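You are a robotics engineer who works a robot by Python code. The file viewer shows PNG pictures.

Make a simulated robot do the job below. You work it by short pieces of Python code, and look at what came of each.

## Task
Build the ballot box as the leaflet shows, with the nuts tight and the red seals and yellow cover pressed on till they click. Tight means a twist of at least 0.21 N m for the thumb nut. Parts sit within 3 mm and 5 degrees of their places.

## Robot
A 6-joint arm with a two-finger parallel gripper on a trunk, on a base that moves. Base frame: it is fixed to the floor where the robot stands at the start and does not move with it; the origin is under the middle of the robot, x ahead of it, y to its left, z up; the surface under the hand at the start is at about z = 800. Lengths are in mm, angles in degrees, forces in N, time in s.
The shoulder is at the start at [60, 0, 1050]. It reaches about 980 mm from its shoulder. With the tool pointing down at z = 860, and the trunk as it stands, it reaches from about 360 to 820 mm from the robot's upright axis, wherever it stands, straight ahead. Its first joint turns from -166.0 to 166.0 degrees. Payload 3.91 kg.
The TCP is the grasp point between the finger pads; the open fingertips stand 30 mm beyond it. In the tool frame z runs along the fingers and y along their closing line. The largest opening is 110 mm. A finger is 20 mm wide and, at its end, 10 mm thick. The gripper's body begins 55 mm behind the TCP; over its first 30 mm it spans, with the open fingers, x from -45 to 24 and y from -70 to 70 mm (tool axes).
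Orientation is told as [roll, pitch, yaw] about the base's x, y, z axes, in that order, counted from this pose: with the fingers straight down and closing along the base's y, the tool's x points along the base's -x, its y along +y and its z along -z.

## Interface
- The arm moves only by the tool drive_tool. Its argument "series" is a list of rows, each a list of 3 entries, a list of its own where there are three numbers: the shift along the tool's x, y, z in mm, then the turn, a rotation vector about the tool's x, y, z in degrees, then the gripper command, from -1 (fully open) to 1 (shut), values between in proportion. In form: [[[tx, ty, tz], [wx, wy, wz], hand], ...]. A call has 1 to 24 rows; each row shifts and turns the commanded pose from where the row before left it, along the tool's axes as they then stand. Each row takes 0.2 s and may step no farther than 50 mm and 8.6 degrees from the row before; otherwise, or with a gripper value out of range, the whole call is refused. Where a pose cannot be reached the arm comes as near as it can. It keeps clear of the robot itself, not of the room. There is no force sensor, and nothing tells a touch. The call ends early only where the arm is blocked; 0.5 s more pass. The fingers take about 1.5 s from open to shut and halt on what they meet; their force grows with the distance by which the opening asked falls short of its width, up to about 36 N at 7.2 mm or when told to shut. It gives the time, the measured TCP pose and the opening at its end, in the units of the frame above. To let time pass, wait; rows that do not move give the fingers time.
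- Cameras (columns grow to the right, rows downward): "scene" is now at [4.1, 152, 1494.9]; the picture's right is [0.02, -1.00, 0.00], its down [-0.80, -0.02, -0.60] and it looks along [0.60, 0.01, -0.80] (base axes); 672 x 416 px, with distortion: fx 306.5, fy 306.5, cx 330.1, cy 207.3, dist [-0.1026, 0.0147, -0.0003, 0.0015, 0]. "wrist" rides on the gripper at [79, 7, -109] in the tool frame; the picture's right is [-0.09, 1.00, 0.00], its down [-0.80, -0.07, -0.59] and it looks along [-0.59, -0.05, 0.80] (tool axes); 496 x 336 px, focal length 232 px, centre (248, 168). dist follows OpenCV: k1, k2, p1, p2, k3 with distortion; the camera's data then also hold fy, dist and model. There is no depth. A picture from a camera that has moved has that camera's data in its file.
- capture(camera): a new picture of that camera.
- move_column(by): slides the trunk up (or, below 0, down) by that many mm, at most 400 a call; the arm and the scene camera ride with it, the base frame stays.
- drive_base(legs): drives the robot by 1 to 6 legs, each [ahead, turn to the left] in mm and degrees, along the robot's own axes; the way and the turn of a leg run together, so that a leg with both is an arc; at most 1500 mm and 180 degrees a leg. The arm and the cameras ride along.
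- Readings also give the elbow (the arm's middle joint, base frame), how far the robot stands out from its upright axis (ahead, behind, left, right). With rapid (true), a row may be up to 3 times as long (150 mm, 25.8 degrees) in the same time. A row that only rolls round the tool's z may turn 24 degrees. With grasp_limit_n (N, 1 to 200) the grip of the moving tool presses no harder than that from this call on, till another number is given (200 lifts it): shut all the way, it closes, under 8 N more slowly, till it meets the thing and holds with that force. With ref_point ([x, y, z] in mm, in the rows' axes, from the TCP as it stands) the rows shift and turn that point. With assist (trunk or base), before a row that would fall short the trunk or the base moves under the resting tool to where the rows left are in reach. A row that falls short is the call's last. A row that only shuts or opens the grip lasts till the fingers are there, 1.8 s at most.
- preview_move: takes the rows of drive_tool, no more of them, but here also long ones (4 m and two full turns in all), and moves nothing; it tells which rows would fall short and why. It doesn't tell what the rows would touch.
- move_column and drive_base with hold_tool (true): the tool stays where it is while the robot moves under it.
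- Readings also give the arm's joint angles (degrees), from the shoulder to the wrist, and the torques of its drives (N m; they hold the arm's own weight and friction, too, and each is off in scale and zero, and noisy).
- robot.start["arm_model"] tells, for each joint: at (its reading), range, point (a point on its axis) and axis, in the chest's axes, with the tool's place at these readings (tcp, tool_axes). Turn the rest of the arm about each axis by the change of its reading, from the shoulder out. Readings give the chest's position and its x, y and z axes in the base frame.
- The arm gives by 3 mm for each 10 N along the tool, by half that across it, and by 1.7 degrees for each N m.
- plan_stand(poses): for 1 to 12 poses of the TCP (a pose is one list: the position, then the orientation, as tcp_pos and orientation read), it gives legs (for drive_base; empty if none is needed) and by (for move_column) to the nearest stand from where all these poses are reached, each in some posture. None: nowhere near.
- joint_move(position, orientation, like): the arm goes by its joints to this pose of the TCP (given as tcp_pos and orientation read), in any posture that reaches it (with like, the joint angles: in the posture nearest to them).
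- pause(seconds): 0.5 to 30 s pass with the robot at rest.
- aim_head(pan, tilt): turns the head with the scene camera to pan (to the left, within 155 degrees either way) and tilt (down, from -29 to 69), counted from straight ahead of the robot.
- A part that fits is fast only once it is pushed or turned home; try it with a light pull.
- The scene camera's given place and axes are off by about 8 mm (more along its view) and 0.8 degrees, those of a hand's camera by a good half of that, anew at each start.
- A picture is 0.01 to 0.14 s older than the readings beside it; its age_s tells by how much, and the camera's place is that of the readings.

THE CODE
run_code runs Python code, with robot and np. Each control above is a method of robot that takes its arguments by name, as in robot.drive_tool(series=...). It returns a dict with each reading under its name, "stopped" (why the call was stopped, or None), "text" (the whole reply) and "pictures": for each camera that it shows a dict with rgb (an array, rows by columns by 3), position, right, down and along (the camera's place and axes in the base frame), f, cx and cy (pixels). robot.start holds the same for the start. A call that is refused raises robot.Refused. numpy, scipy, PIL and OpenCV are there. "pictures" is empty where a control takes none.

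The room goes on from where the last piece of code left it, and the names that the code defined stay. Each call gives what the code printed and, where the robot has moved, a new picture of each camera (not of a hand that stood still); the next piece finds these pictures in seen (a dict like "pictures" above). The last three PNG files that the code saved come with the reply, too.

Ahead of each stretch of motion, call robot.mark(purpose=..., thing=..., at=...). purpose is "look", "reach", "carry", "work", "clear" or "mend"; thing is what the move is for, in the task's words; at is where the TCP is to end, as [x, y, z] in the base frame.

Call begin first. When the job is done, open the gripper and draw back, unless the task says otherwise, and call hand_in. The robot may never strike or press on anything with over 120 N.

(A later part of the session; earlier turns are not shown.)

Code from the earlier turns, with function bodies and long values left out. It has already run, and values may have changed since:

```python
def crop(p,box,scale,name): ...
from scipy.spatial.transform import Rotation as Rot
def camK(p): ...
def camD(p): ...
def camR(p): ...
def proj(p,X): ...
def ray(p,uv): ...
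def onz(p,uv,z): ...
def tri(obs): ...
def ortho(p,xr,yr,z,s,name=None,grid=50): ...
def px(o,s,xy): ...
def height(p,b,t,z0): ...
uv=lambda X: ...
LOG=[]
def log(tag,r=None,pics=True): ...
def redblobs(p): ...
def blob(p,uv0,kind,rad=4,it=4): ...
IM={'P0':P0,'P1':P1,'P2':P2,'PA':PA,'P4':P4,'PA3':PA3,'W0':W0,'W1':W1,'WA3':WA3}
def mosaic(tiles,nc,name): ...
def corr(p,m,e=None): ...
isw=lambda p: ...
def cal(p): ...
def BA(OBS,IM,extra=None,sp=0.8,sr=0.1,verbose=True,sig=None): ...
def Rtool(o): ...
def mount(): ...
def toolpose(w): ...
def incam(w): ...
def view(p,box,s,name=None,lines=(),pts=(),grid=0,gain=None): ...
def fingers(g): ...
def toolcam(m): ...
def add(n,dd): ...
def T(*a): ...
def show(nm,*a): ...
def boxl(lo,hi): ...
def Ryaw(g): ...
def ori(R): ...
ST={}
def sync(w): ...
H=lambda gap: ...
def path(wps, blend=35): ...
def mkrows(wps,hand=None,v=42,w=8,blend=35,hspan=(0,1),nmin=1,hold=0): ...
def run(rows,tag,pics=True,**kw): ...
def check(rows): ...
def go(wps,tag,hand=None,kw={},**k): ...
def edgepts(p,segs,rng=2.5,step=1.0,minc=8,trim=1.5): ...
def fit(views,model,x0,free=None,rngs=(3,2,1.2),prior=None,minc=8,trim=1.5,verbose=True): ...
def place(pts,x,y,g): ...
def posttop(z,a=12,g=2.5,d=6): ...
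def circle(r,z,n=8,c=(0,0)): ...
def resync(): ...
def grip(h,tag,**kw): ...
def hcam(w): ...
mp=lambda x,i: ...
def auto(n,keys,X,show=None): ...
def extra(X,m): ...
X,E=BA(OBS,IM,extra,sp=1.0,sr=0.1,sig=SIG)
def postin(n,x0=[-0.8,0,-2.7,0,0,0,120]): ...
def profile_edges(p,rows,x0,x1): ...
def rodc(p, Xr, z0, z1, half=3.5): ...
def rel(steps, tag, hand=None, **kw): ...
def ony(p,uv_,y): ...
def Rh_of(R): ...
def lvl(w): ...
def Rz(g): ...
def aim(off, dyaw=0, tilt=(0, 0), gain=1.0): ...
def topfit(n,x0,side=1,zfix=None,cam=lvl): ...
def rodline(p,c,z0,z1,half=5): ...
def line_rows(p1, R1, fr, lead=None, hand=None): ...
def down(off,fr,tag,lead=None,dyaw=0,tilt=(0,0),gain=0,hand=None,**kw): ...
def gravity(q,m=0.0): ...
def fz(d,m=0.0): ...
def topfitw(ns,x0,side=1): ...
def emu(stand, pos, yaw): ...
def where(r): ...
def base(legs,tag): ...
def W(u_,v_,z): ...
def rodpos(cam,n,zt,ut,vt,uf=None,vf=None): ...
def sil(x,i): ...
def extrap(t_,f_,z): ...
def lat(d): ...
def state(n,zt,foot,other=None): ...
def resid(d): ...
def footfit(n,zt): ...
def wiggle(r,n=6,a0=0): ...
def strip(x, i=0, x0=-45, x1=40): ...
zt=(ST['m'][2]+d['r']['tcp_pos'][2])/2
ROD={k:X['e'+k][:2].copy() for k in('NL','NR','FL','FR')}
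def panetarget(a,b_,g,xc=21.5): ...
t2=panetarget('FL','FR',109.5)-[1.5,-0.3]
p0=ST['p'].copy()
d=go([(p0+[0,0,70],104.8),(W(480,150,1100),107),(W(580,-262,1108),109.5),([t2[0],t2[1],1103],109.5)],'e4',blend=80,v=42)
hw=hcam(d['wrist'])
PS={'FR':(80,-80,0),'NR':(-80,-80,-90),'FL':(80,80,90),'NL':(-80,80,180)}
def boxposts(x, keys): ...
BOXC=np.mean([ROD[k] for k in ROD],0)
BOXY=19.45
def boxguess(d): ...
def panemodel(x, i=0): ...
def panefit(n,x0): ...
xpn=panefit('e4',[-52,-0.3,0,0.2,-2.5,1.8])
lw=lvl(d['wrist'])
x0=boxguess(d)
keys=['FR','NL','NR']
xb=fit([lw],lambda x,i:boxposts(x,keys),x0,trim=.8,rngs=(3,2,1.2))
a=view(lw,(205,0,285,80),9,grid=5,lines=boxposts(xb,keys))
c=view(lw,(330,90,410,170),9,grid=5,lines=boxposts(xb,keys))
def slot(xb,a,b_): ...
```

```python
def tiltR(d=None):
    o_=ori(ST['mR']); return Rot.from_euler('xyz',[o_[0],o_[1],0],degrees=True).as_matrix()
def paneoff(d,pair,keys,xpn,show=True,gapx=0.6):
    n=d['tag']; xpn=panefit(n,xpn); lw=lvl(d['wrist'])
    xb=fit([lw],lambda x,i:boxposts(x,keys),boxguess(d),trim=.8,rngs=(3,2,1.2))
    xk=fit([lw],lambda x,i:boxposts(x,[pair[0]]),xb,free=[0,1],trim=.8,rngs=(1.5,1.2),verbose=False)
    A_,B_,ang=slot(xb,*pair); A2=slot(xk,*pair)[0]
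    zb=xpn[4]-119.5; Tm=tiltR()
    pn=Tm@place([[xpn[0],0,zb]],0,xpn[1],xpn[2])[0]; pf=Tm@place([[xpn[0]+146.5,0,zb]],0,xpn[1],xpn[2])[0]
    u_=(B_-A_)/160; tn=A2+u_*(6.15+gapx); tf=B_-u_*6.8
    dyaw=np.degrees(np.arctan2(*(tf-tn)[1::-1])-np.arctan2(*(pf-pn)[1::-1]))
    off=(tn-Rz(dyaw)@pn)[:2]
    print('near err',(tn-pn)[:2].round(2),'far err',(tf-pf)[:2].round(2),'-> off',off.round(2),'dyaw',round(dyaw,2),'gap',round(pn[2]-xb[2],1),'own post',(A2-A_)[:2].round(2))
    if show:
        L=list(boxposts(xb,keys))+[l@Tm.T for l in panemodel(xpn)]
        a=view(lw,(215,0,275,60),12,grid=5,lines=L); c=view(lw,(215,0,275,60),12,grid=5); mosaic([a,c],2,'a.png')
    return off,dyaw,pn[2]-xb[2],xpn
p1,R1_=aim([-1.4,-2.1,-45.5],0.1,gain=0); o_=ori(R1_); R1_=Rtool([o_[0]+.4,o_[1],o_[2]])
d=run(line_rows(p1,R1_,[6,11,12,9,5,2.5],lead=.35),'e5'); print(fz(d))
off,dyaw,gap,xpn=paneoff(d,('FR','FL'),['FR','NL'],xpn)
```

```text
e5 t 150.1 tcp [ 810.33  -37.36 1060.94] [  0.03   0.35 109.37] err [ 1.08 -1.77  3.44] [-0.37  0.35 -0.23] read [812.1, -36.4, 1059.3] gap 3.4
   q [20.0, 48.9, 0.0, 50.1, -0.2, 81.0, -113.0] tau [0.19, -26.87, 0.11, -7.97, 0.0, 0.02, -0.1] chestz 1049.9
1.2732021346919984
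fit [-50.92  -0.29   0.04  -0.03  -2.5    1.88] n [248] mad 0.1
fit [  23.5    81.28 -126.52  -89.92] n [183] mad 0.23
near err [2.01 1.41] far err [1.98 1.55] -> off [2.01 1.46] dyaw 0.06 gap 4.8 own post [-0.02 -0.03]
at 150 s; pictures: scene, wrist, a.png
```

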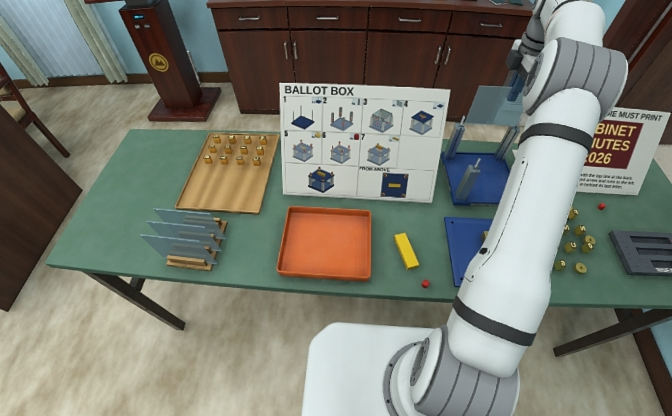

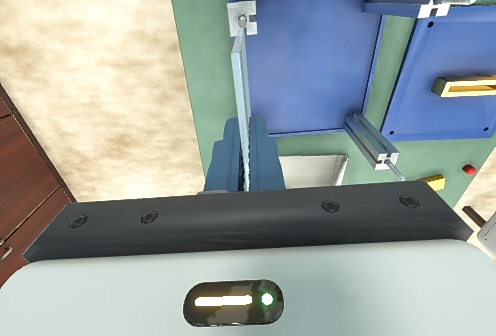

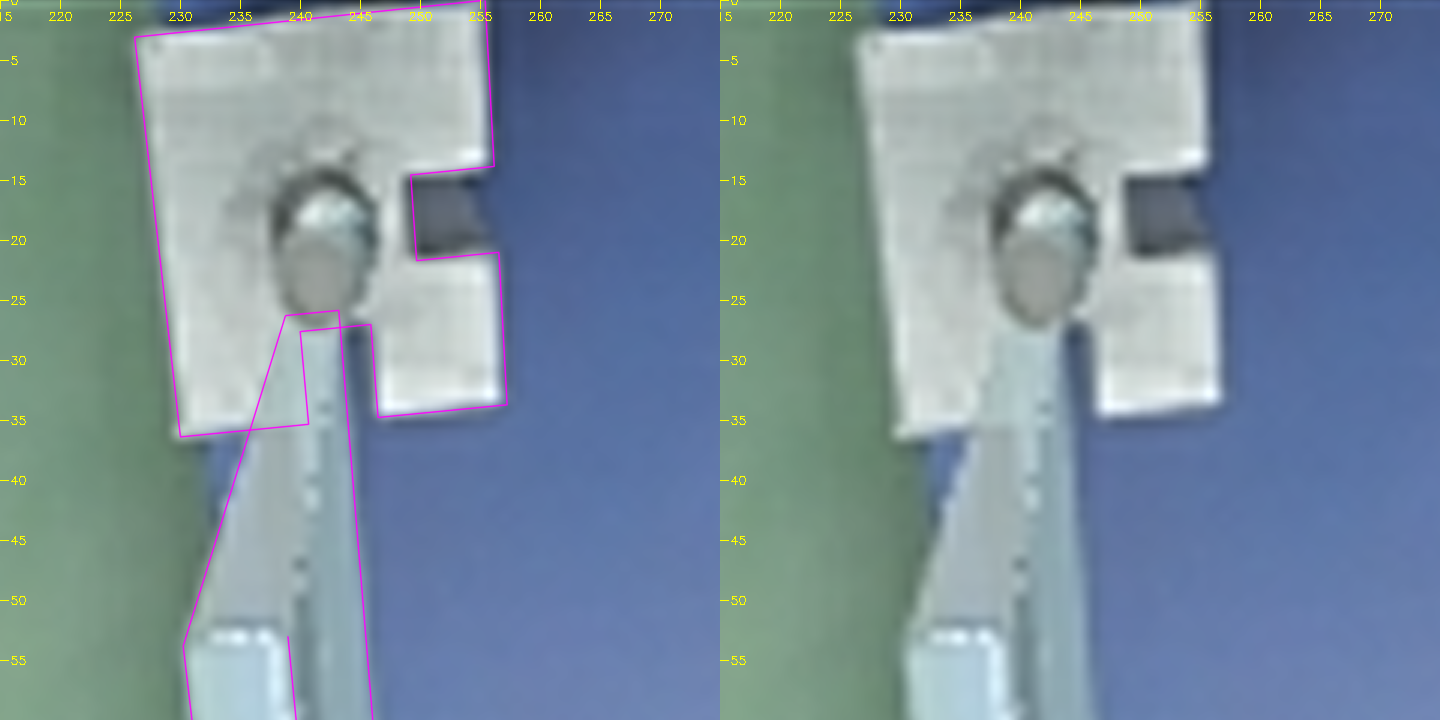

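```python
d=down([off[0],off[1],-2],[1,1],'e6',dyaw=dyaw)
off,dyaw,gap,xpn=paneoff(d,('FR','FL'),['FR','NL'],xpn)
```

```text
e6 t 150.7 tcp [ 808.83  -34.58 1057.24] [  0.06   0.34 109.4 ] err [ 1.62 -0.4   1.74] [-0.34  0.34 -0.25] read [808.7, -35.5, 1056.6] gap 3.4
   q [19.9, 48.4, 0.0, 51.4, -0.2, 80.2, -112.9] tau [0.27, -26.84, 0.1, -8.19, -0.07, 0.06, -0.01] chestz 1049.9
fit [-50.93  -0.3    0.01  -0.04  -2.5    1.89] n [246] mad 0.1
fit [  21.49   79.91 -124.26  -89.93] n [185] mad 0.22
near err [-0.01 -0.03] far err [-0.05  0.15] -> off [-0.01  0.04] dyaw 0.07 gap 2.6 own post [-0.01 -0.02]
at 151 s; pictures: scene, wrist, a.png
```

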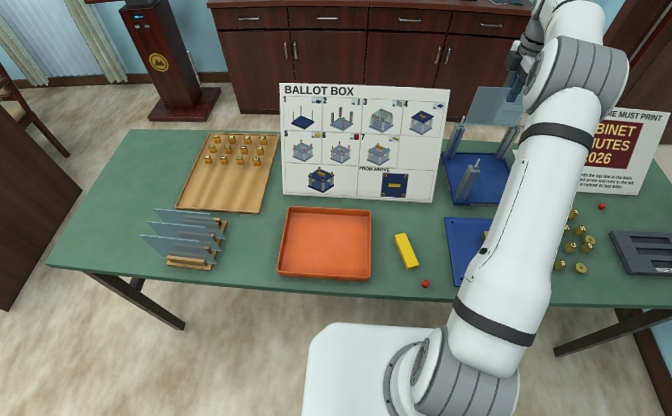

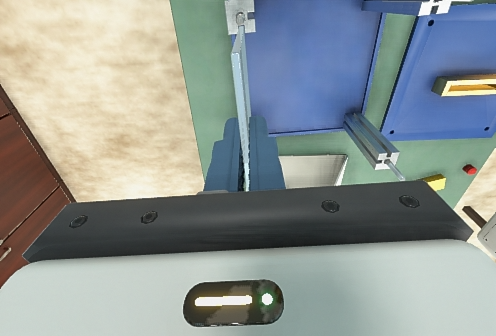

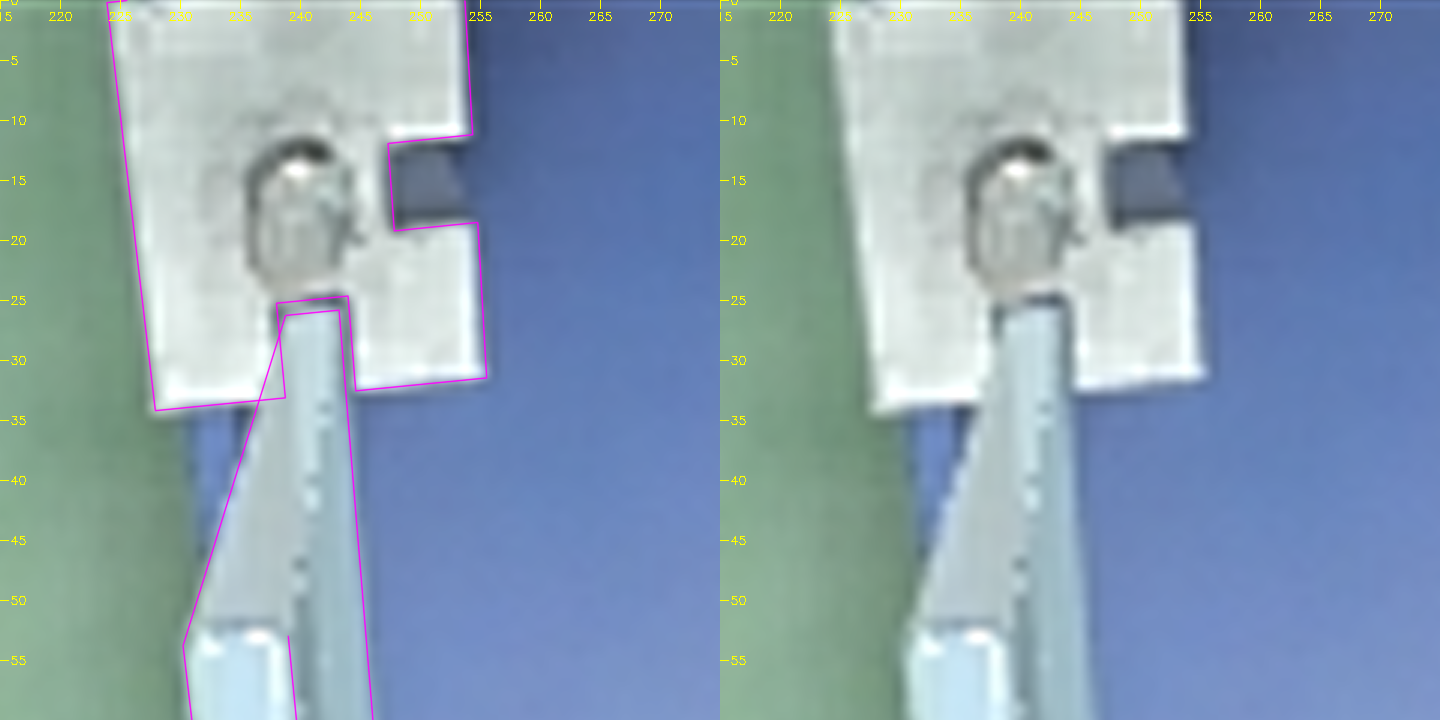

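```python
d=down([0,0,-7.5],[1.5,2,2,2],'e7',dyaw=0.05); print('Fz',fz(d),lat(d))
if not d['r']['stopped'] and fz(d)<4:
    d=down([0,0,-45],[3,6,8,8,8,8,4],'e8'); print('Fz',fz(d),lat(d))
view(hcam(d['wrist']),(205,0,285,80),10,'a.png',grid=5)
```

```text
e7 t 151.9 tcp [ 808.64  -34.34 1051.17] [ -0.05   0.26 109.34] err [ 1.44 -0.16  3.17] [-0.45  0.26 -0.36] read [809.7, -35.3, 1050.6] gap 3.4
   q [19.9, 48.5, 0.0, 52.1, -0.2, 79.4, -112.9] tau [0.11, -26.32, 0.22, -8.43, -0.07, 0.13, 0.01] chestz 1049.9
Fz 1.8735893545382314 (np.float64(0.2), 0.4)
e8 t 153.7 tcp [ 807.92  -34.17 1004.7 ] [  0.06   0.29 109.31] err [0.71 0.01 1.71] [-0.34  0.29 -0.4 ] read [809.4, -35.5, 1005.3] gap 3.4
   q [19.9, 49.8, 0.0, 56.7, -0.2, 73.4, -112.8] tau [0.22, -26.42, 0.09, -8.12, -0.03, -0.01, 0.01] chestz 1049.9
Fz 1.8382119205542895 (np.float64(0.3), -0.0)
at 154 s; pictures: scene, wrist, a.png
```

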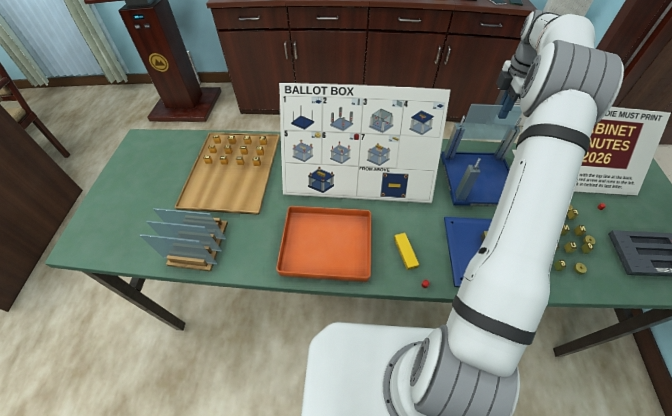

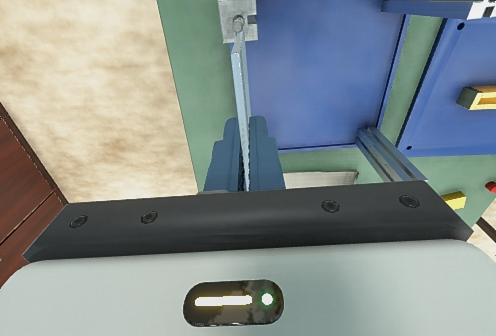

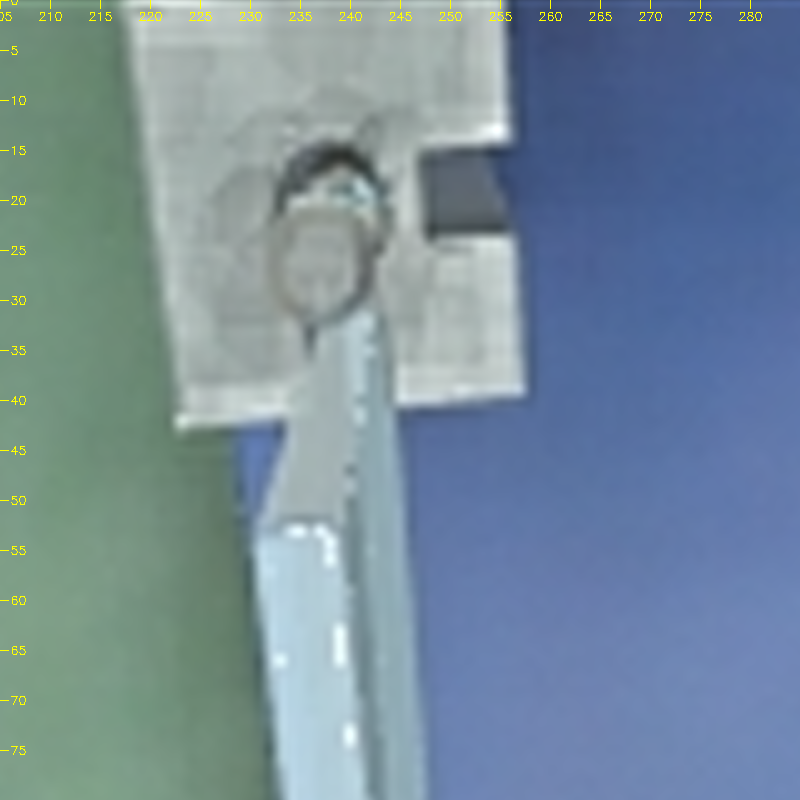

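```python
d=down([0,0,-71.5],[4,8,10,10,10,10,8,5,3,2,1.5],'e9'); print('Fz',fz(d),lat(d))
view(hcam(d['wrist']),(195,0,295,90),10,'a.png',grid=5)
```

```text
e9 t 156.0 tcp [809.68 -34.14 933.91] [  0.01   0.29 109.33] err [2.47 0.04 2.42] [-0.39  0.29 -0.37] read [808.4, -34.1, 932.8] gap 3.4
   q [19.9, 53.4, 0.0, 61.3, -0.3, 65.4, -112.8] tau [0.75, -27.73, 0.12, -7.58, -0.02, -0.05, -0.09] chestz 1049.9
Fz 0.35838406634991565 (np.float64(1.1), -0.2)
at 156 s; pictures: scene, wrist, a.png
```

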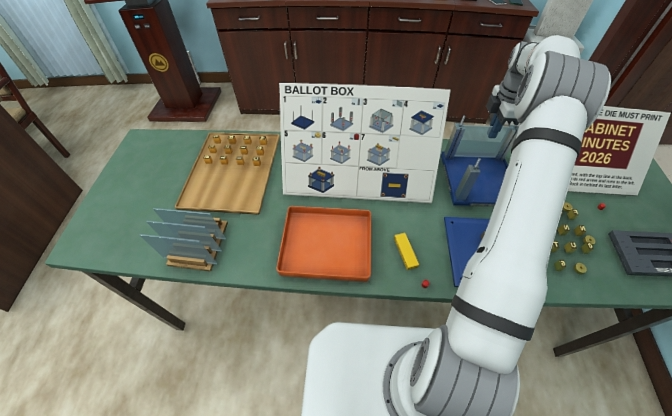

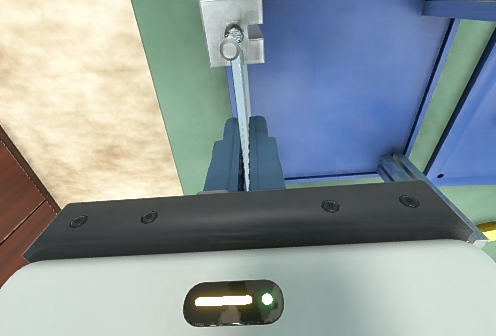

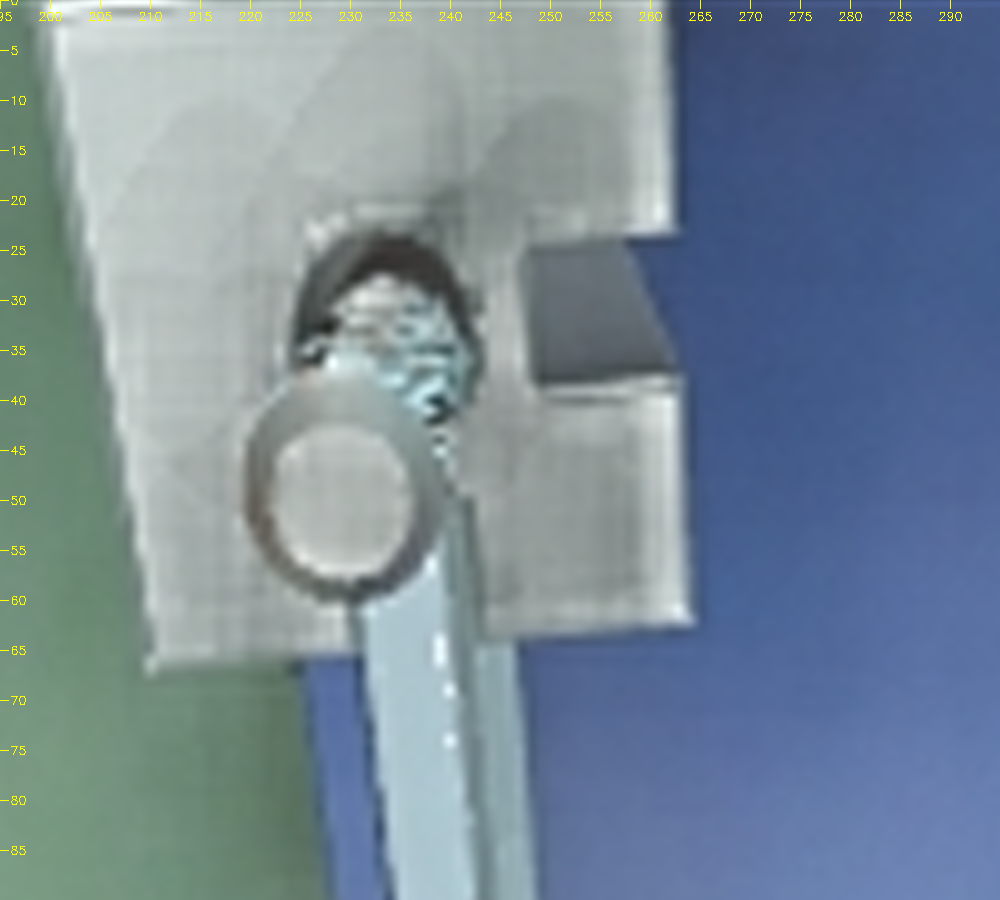

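```python
d=down([0,0,-3],[1,1],'e10'); print('Fz',fz(d),lat(d))
lw=lvl(d['wrist'])
xb=fit([lw],lambda x,i:boxposts(x,['FR']),boxguess(d),free=[0,1,2],trim=.8,rngs=(4,2,1.2))
```

```text
e10 t 156.6 tcp [808.76 -35.29 931.1 ] [ -0.1    0.31 109.27] err [ 1.56 -1.11  2.6 ] [-0.5   0.31 -0.43] read [809.4, -35.6, 931.8] gap 3.4
   q [19.9, 53.4, 0.0, 61.6, -0.2, 64.9, -112.8] tau [0.49, -24.89, -0.22, -7.0, -0.19, -0.07, 0.05] chestz 1049.9
Fz 4.638054120066406 (np.float64(0.7), -0.2)
fit [ 21.82  80.32  -1.05 -89.82] n [197] mad 0.24
at 157 s; pictures: scene, wrist
```

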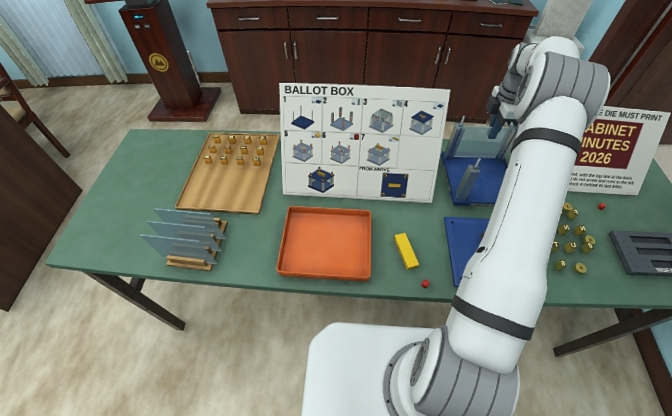

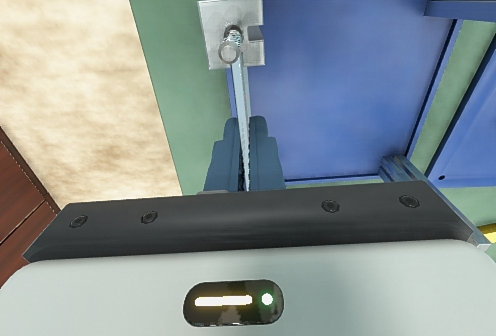

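```python
G3=[dd for dd in LOG if dd['tag']=='e3'][0]['cmd'][0].copy(); sidev=Rz(104.8)@[0,1,0]
def fetchpane(k,tag,via):
    g=G3+sidev*36.7*k
    robot.mark(purpose='reach',thing='pane',at=g.round(1).tolist())
    p0=ST['p'].copy()
    wps=[(p0+[0,0,100],ST['R'])]+via+[(g+[0,0,75],104.8),(g+[0,0,32],104.8)]
    wps=[(np.array(w_[0],float),Ryaw(w_[1]) if np.isscalar(w_[1]) else w_[1]) for w_ in wps]
    rows=mkrows(wps,H(20),blend=45,hspan=(0,.3),w=8.4)
    rows+=[[[0,0,z],[0,0,0],H(20)] for z in(13,10,6,3)]
    if not check(rows): return None
    d=run(rows,tag); lw=lvl(d['wrist']); zt=(ST['m'][2]+d['r']['tcp_pos'][2])/2
    xs=fit([lw],lambda x,i:strip(x,0,-45,-18),[3,0,923-zt,1.85],free=[0,1],rngs=(5,2,1.2))
    view(lw,(200,10,320,200),5,'a.png',grid=10,lines=list(strip(xs)))
    return d,xs
robot.mark(purpose='clear',thing='pane',at=[808,-35,1030])
d=grip(H(18),'f0')
d,xs=fetchpane(1,'f1',[(W(560,-130,1035),108),(W(450,300,1020),105.5)])
```

```text
f0 t 157.4 tcp [809.19 -35.54 929.36] [ -0.18   0.35 109.38] err [ 1.98 -1.36  0.86] [-0.58  0.35 -0.33] read [809.3, -35.7, 930.0] gap 18.5
   q [19.9, 53.5, 0.0, 61.6, -0.2, 64.7, -112.8] tau [0.05, -27.3, 0.17, -7.69, -0.09, -0.01, -0.01] chestz 1049.9
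f1 t 164.1 tcp [266.76 605.71 924.76] [ -0.32   0.22 104.6 ] err [ 2.54  2.28 -0.75] [-0.32  0.22 -0.21] read [268.5, 605.1, 923.6] gap 19.1
   q [-59.3, 42.2, 0.0, 84.7, -0.3, 53.1, -28.8] tau [-0.15, -23.6, 0.02, -6.46, -0.07, 0.0, -0.02] chestz 1049.9
fit [ 2.44  0.14 -1.18  1.85] n [108] mad 0.12
at 164 s; pictures: scene, wrist, a.png
```

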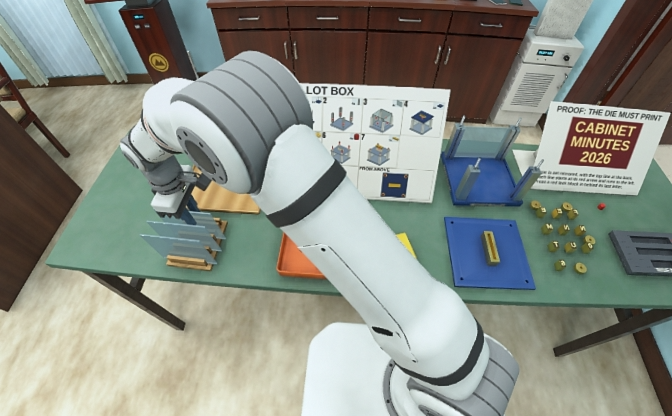

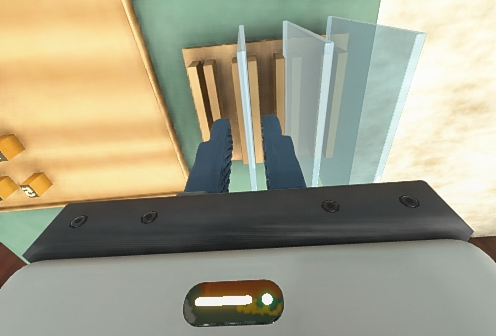

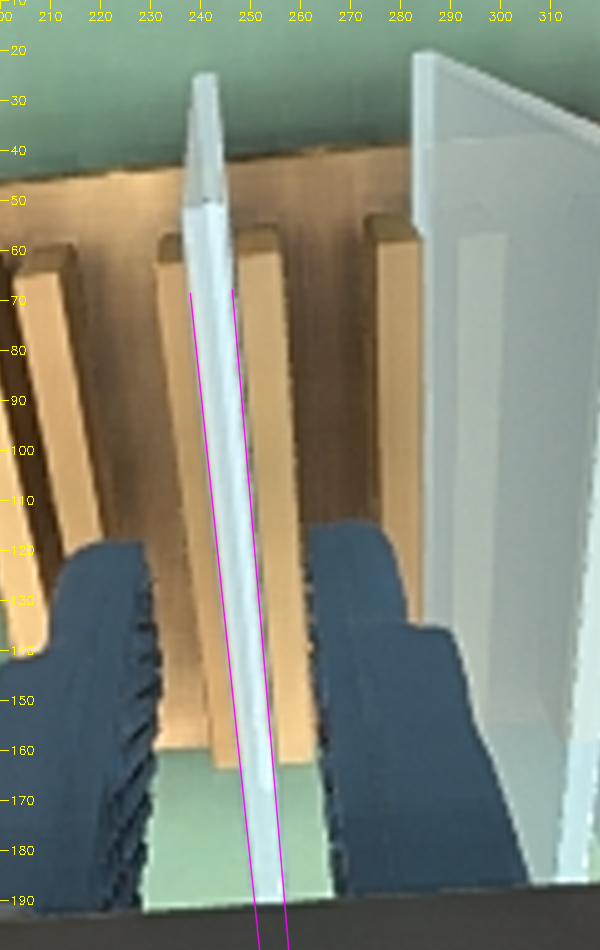

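```python
def carrypane(pair,g,tag,via,inside,roll=0.,pitch=0.):
    t2=panetarget(*pair,g,22.3)+[-1.3,1.2]
    robot.mark(purpose='carry',thing='pane',at=[t2[0],t2[1],932])
    t2=t2+(Rz(g)@[0,inside,0])[:2]
    p0=ST['p'].copy(); Rt=Rtool([roll,pitch,g])
    wps=[(p0+[0,0,70],ST['R'])]+[(np.array(a,float),Ryaw(b_)) for a,b_ in via]+[(np.r_[t2,1110],Rt),(np.r_[t2,1088],Rt)]
    rows=mkrows(wps,None,blend=60,w=8.4)
    rows+=[[[0,0,z],[0,0,0],1] for z in(10,10,7,3,0)]
    if not check(rows): return None
    return run(rows,tag)
d=grip(1,'f2')
d=carrypane(('NR','FR'),19.45,'f3',[(W(460,200,1080),95),(W(530,-200,1112),30)],5,roll=0,pitch=0.6)
print(fz(d))
off,dyaw,gap,xpn=paneoff(d,('NR','FR'),['NR','FL','NL'],[-51.5,-0.3,0,0,-1.2,1.88])
```

```text
f2 t 164.9 tcp [266.73 605.72 924.77] [ -0.32   0.21 104.61] err [ 2.51  2.29 -0.74] [-0.32  0.21 -0.19] read [268.5, 605.1, 923.6] gap 3.6
   q [-59.3, 42.2, 0.0, 84.7, -0.3, 53.1, -28.8] tau [0.42, -23.31, 0.29, -7.07, -0.01, 0.04, -0.03] chestz 1049.9
f3 t 171.5 tcp [ 727.92 -119.51 1060.25] [-0.27  0.29 19.38] err [-0.17 -0.81  2.24] [-0.27 -0.31 -0.07] read [727.9, -119.3, 1059.2] gap 3.6
   q [28.1, 35.9, 0.0, 73.6, -0.2, 70.6, -31.0] tau [0.32, -23.01, 0.31, -7.97, 0.02, -0.03, -0.08] chestz 1049.9
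0.7838683193665491
fit [-51.01  -0.21   0.06  -0.19  -1.2    1.94] n [252] mad 0.11
fit [  24.27   73.76 -126.18    0.44] n [287] mad 0.23
near err [ 3.38 -5.98] far err [ 3.22 -5.  ] -> off [ 3.37 -5.64] dyaw 0.38 gap 5.7 own post [ 0.11 -0.01]
at 172 s; pictures: scene, wrist, a.png
```

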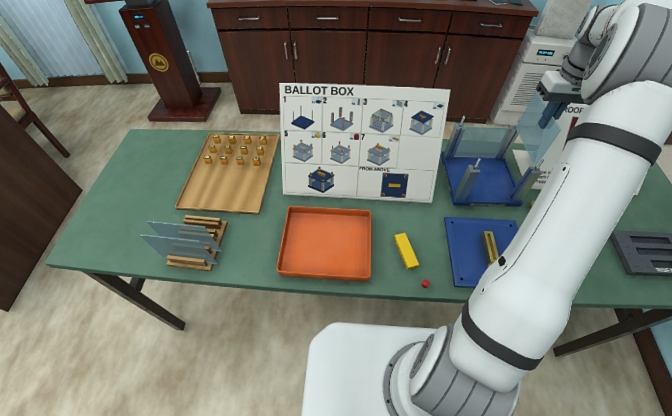

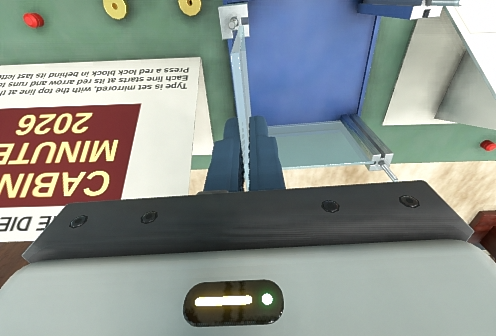

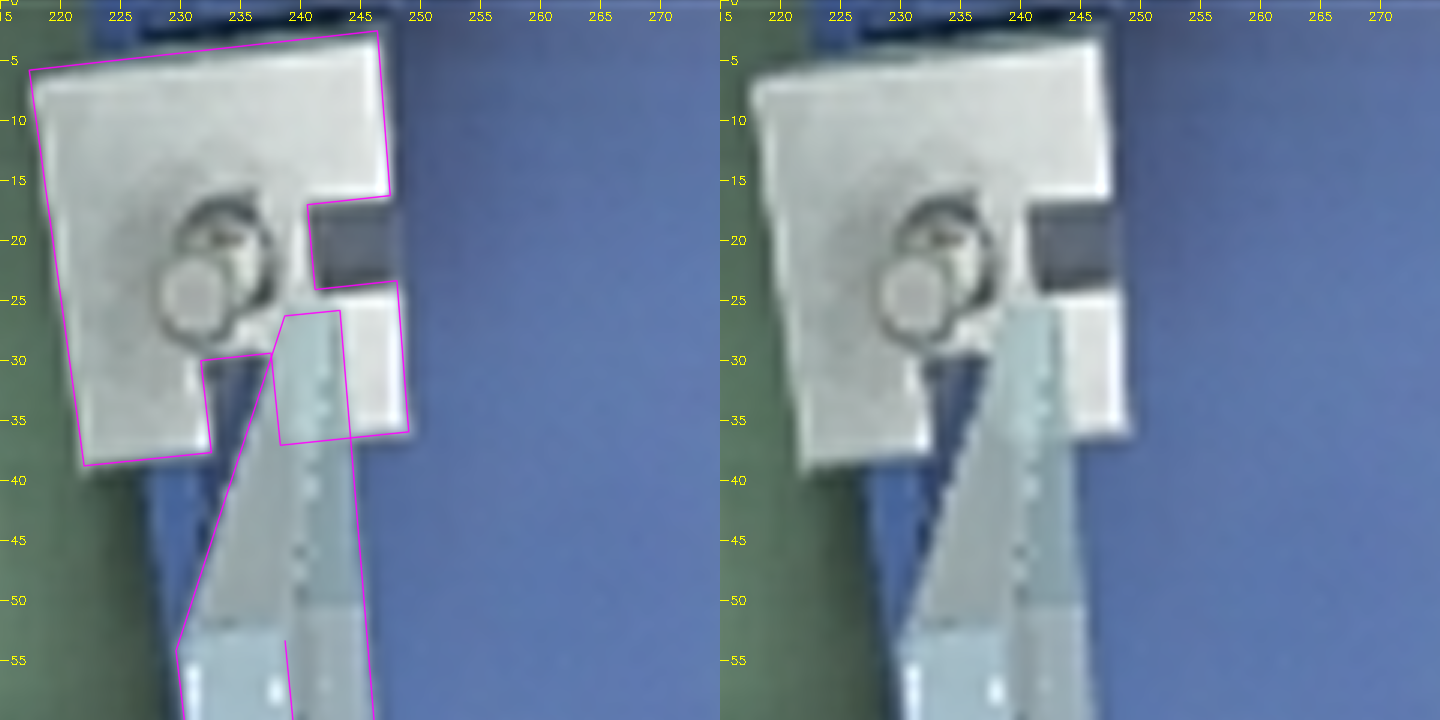

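```python
lw=lvl(d['wrist']); keys=['NR','FL','NL']
xb=fit([lw],lambda x,i:boxposts(x,keys),boxguess(d),trim=.8,rngs=(3,2,1.2))
for k in keys:
    xk=fit([lw],lambda x,i:boxposts(x,[k]),xb,free=[0,1],trim=.8,rngs=(1.5,1.2),verbose=False); print(k,(xk-xb).round(2))
def rim(x,a=98.5,dz=-114):
    return place([[(-60,a,x[2]+dz),(55,a,x[2]+dz)]],x[0],x[1],x[3])
xr=fit([lw],lambda x,i:rim(x),xb,free=[1,3],rngs=(4,2,1.2))
def farpane(x): return place([[(80+s,-45,x[2]-1.7),(80+s,60,x[2]-1.7)] for s in(-1.85,1.85)],x[0],x[1],x[3])
xr2=fit([lw],lambda x,i:farpane(x),xb,free=[0,3],rngs=(2,1.2))
view(lw,(270,0,460,190),6,'a.png',lines=list(boxposts(xb,keys))+list(rim(xr))+list(farpane(xr2)))
```

```text
fit [  24.27   73.76 -126.18    0.44] n [287] mad 0.23
NR [ 0.11 -0.01  0.    0.  ]
FL [-0.   -0.89  0.    0.  ]
NL [-0.17  0.11  0.    0.  ]
fit [  24.27   71.63 -126.18    0.1 ] n [87] mad 0.13
fit [  24.41   73.76 -126.18    0.5 ] n [150] mad 0.21
at 172 s; pictures: a.png
```

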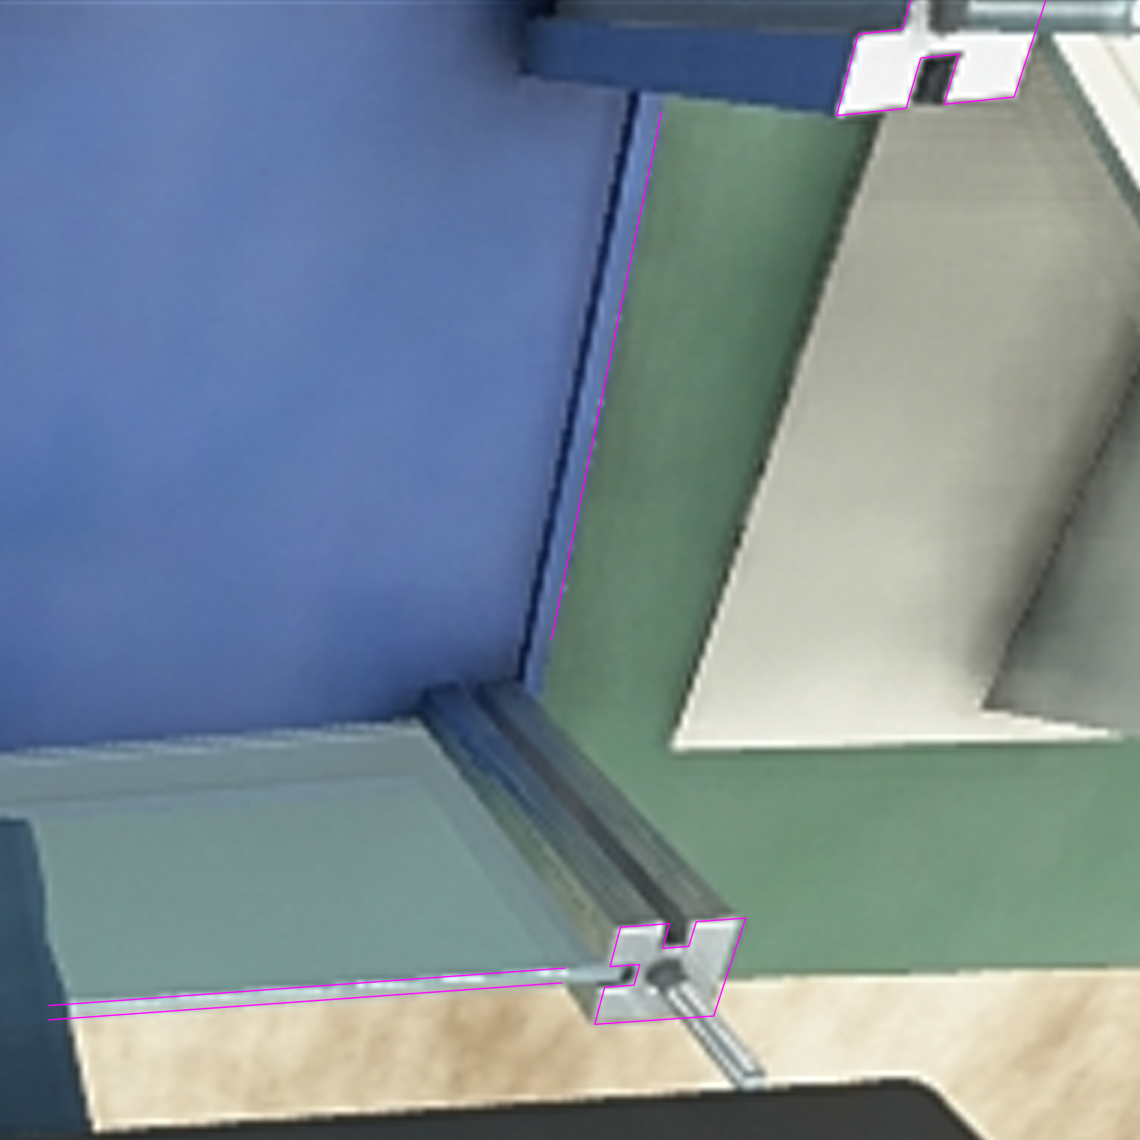

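```python
d=down([3.37,-5.89,-2.5],[1,1.3,.7],'f4',dyaw=0.1)
off,dyaw,gap,xpn=paneoff(d,('NR','FR'),['NR','FL'],xpn)
```

```text
f4 t 172.5 tcp [ 734.35 -124.73 1056.62] [-0.19  0.31 19.34] err [ 1.13 -1.6   1.11] [-0.19 -0.29 -0.21] read [735.4, -124.3, 1056.6] gap 3.6
   q [28.4, 37.1, 0.0, 71.8, -0.2, 71.2, -31.3] tau [0.43, -23.52, 0.27, -7.68, -0.06, -0.01, -0.04] chestz 1049.9
fit [-51.31  -0.15   0.06  -0.21  -1.2    1.89] n [251] mad 0.12
fit [  20.25   79.97 -124.39    0.33] n [183] mad 0.15
near err [-0.58  0.15] far err [-0.63  0.84] -> off [-0.58  0.39] dyaw 0.27 gap 4.0 own post [0.01 0.  ]
at 172 s; pictures: scene, wrist, a.png
```

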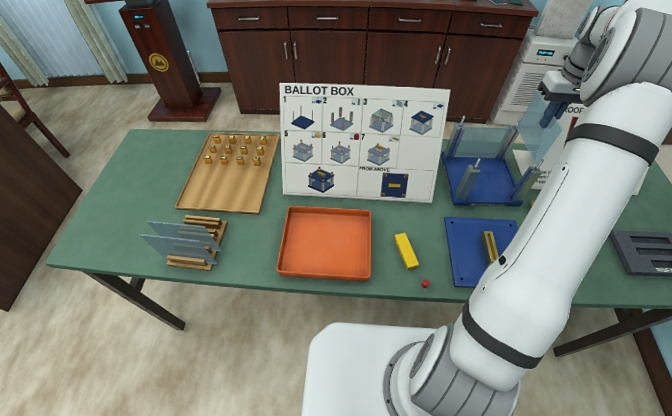

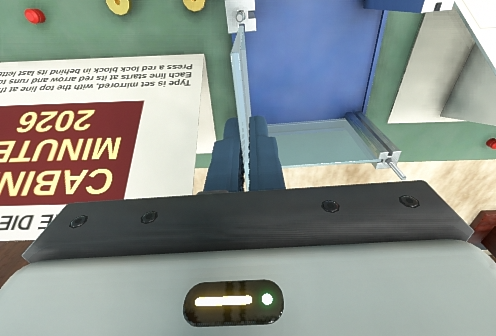

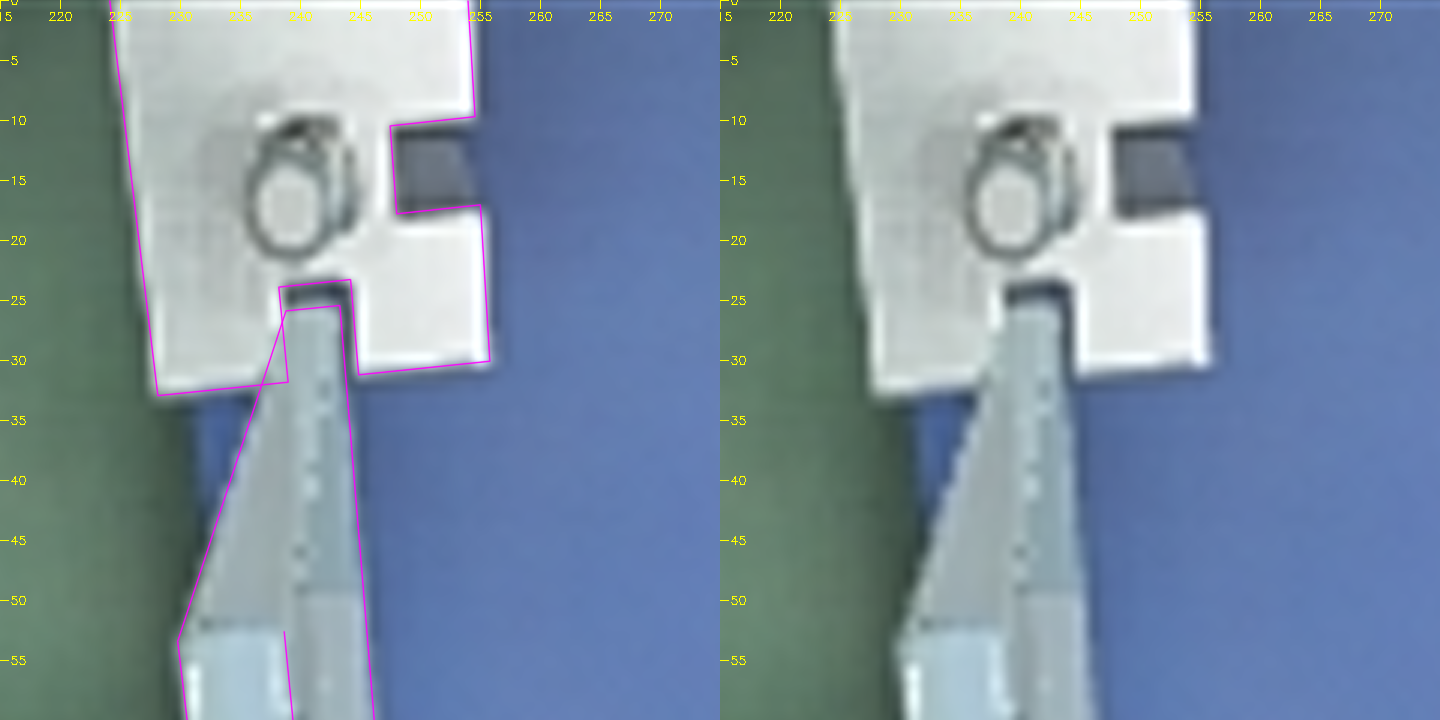

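```python
def insertpane(off,dyaw,gap,tag,seat):
    d=down([off[0],off[1],-(gap+4.5)],[1,1.5,2,2,2],tag+'a',dyaw=dyaw,lead=.25); f0=fz(d); print('Fz',f0,lat(d))
    if d['r']['stopped'] or f0>4: return d
    d=down([0,0,-45],[3,6,8,8,8,8,4],tag+'b'); f0=fz(d); print('Fz',f0,lat(d))
    if d['r']['stopped'] or f0>4.5: return d
    d=down([0,0,seat-ST['p'][2]],[4,8,10,10,10,10,9,6,3,2,1.5],tag+'c'); print('Fz',fz(d),lat(d)); return d
d=insertpane([-0.55,0.27],0.14,gap,'f5',928.6)
view(hcam(d['wrist']),(195,0,295,90),10,'a.png',grid=5)
```

```text
f5a t 173.9 tcp [ 734.09 -126.   1048.23] [-0.25  0.3  19.37] err [ 1.48 -2.93  1.2 ] [-0.25 -0.3  -0.32] read [734.5, -124.4, 1047.8] gap 3.6
   q [28.5, 37.4, 0.0, 72.9, -0.2, 69.8, -31.4] tau [0.57, -23.59, 0.03, -8.26, -0.14, 0.01, -0.05] chestz 1049.9
Fz 0.5056729958754566 (np.float64(1.0), 0.0)
f5b t 175.5 tcp [ 734.49 -122.81 1002.28] [-0.2   0.34 19.39] err [1.88 0.25 0.25] [-0.2  -0.26 -0.3 ] read [734.2, -124.1, 1000.5] gap 3.6
   q [28.3, 39.6, 0.0, 76.2, -0.3, 64.2, -31.2] tau [-0.25, -24.63, -0.02, -7.42, -0.05, -0.04, 0.0] chestz 1049.9
Fz -0.8050829693016447 (np.float64(-0.4), -0.1)
f5c t 178.2 tcp [ 734.47 -125.46  930.4 ] [-0.17  0.25 19.27] err [ 1.86 -2.4   1.8 ] [-0.17 -0.35 -0.42] read [735.0, -125.2, 930.8] gap 3.6
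   q [28.4, 44.2, 0.0, 79.8, -0.2, 56.1, -31.3] tau [-0.08, -23.77, 0.13, -7.15, -0.19, -0.07, 0.04] chestz 1049.9
Fz 1.6230279720034966 (np.float64(-0.1), -0.2)
at 178 s; pictures: scene, wrist, a.png
```

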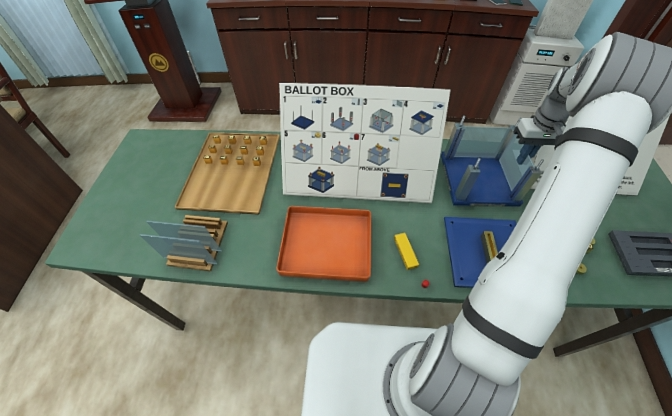

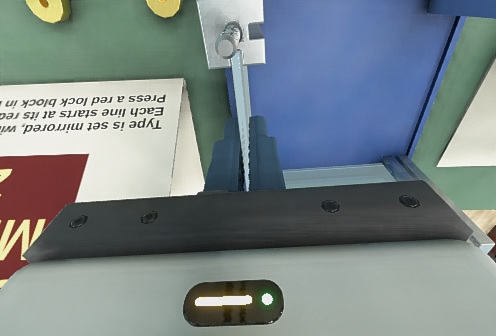

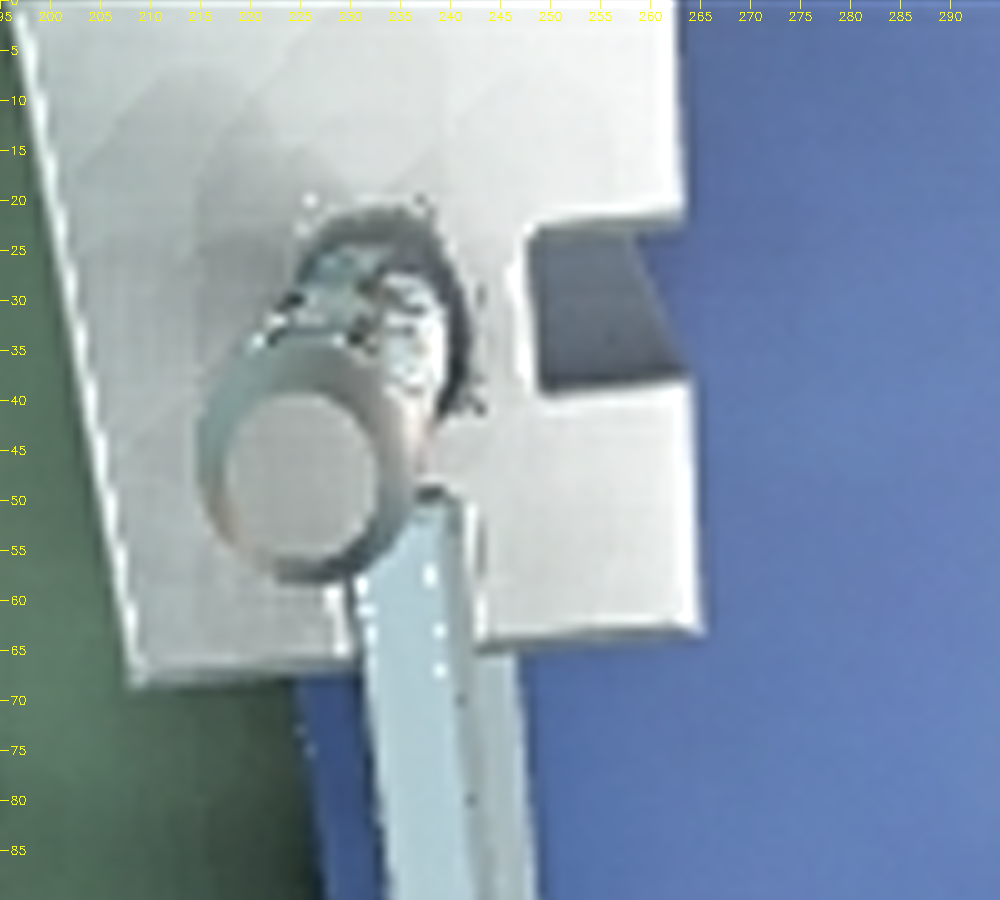

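```python
robot.mark(purpose='clear',thing='pane',at=[733,-123,1030])
d=grip(H(18),'g0')
d,xs=fetchpane(2,'g1',[(W(540,-150,1035),40),(W(420,300,1020),98)])
```

```text
g0 t 178.7 tcp [ 734.78 -125.37  930.1 ] [-0.17  0.25 19.27] err [ 2.16 -2.31  1.5 ] [-0.17 -0.35 -0.42] read [735.2, -125.2, 930.5] gap 18.1
   q [28.4, 44.3, 0.0, 79.7, -0.2, 56.1, -31.3] tau [0.12, -24.22, -0.03, -6.86, -0.12, 0.03, -0.09] chestz 1049.9
g1 t 185.3 tcp [231.92 593.25 923.87] [ -0.14   0.12 104.41] err [ 3.19 -0.82 -1.63] [-0.14  0.12 -0.39] read [231.4, 594.8, 924.1] gap 19.5
   q [-62.4, 39.9, 0.0, 89.0, -0.1, 51.0, -25.6] tau [0.28, -22.71, 0.38, -6.58, 0.0, -0.01, 0.04] chestz 1049.6
fit [ 4.56  0.41 -0.98  1.85] n [55] mad 0.06
at 185 s; pictures: scene, wrist, a.png
```

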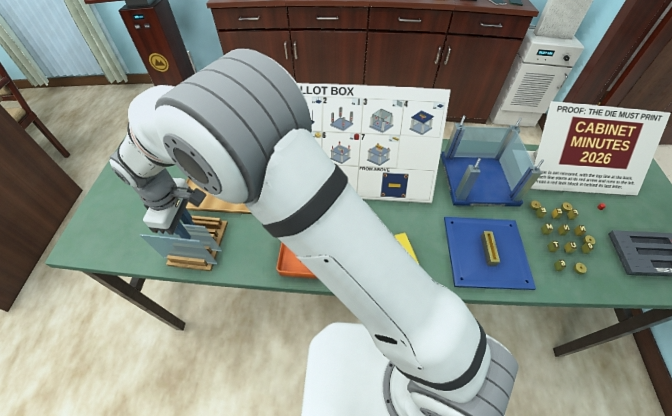

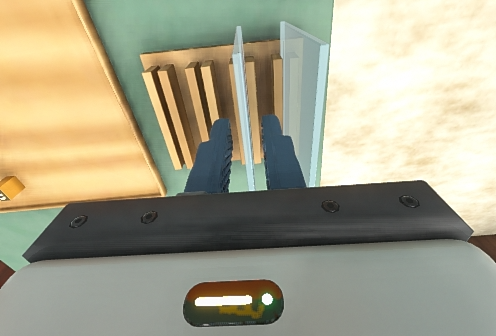

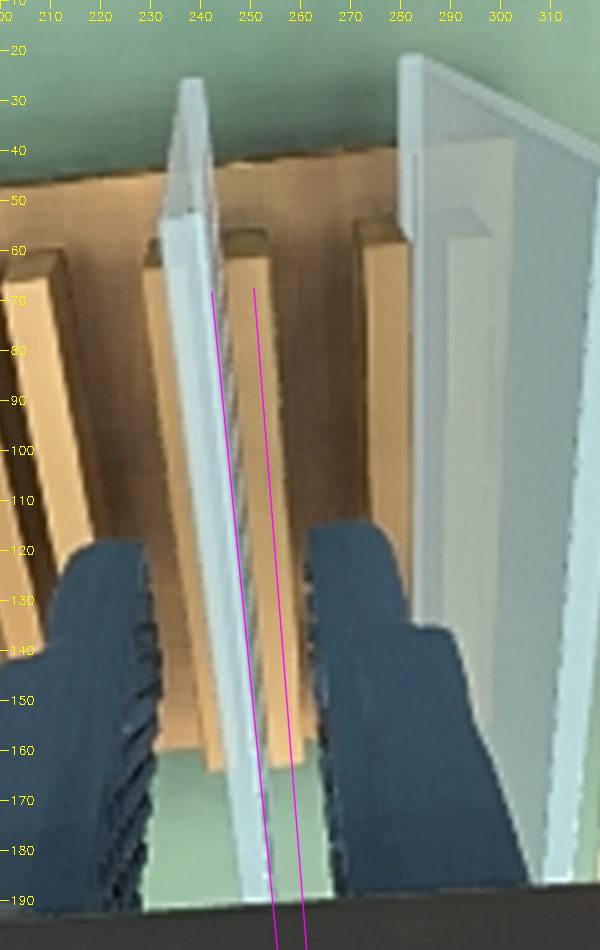

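```python
def closepane(tag,upx):
    lw=lvl(LOG[-1]['wrist']); yb=onz(lw,[upx],-121)[0][1]; print('bottom y',yb)
    dy=yb+0.3
    return run([[[0,dy*.6,0],[0,0,0],H(16)],[[0,dy*.4,0],[0,0,0],H(13)],[[0,0,0],[0,0,0],1]],tag)
d=closepane('g2',(238.4,25.5))
def carrypane(pair,g,tag,via,inside,roll=0.,pitch=0.):
    t2=panetarget(*pair,g,22.3)+(Rz(g)@[1.9,0.75+inside,0])[:2]
    robot.mark(purpose='carry',thing='pane',at=[t2[0],t2[1],931])
    p0=ST['p'].copy(); Rt=Rtool([roll,pitch,g])
    wps=[(p0+[0,0,70],ST['R'])]+[(np.array(a,float),Ryaw(b_)) for a,b_ in via]+[(np.r_[t2,1115],Rt),(np.r_[t2,1092],Rt)]
    rows=mkrows(wps,None,blend=60,w=8.4)
    rows+=[[[0,0,z],[0,0,0],1] for z in(6,8,9,8,4,0)]
    if not check(rows): return None
    return run(rows,tag)
d=carrypane(('NL','FL'),19.6,'g3',[(W(440,220,1080),95),(W(520,-130,1114),28)],0,roll=0.1,pitch=0.5)
print(fz(d))
off,dyaw,gap,xpn=paneoff(d,('NL','FL'),['NL','FR'],[-51.5,-0.3,0,0,-1.0,1.88])
```

```text
bottom y -2.6925691043999915
g2 t 186.2 tcp [233.32 594.91 924.7 ] [ -0.1    0.02 104.4 ] err [ 2.27  0.23 -0.8 ] [-0.1   0.02 -0.4 ] read [235.3, 595.2, 922.8] gap 3.6
   q [-62.1, 40.1, 0.0, 88.7, 0.0, 51.1, -26.0] tau [-0.53, -22.21, -0.23, -7.15, -0.1, -0.03, 0.01] chestz 1049.6
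g3 t 192.3 tcp [ 680.11   26.39 1057.55] [ 0.24  0.39 19.42] err [ 0.86 -1.18  0.55] [ 0.14 -0.11 -0.18] read [681.0, 26.5, 1057.7] gap 3.6
   q [14.6, 27.3, 0.0, 88.2, 0.2, 64.7, -17.8] tau [0.18, -20.25, -0.18, -7.33, -0.01, -0.01, -0.01] chestz 1049.6
-0.1778881615044564
fit [-51.55  -0.25   0.02  -0.07  -1.     1.92] n [251] mad 0.13
fit [  20.13  -78.87 -125.64    0.13] n [165] mad 0.15
near err [-0.93  0.73] far err [-0.98  1.  ] -> off [-0.93  0.83] dyaw 0.11 gap 5.5 own post [0. 0.]
at 192 s; pictures: scene, wrist, a.png
```

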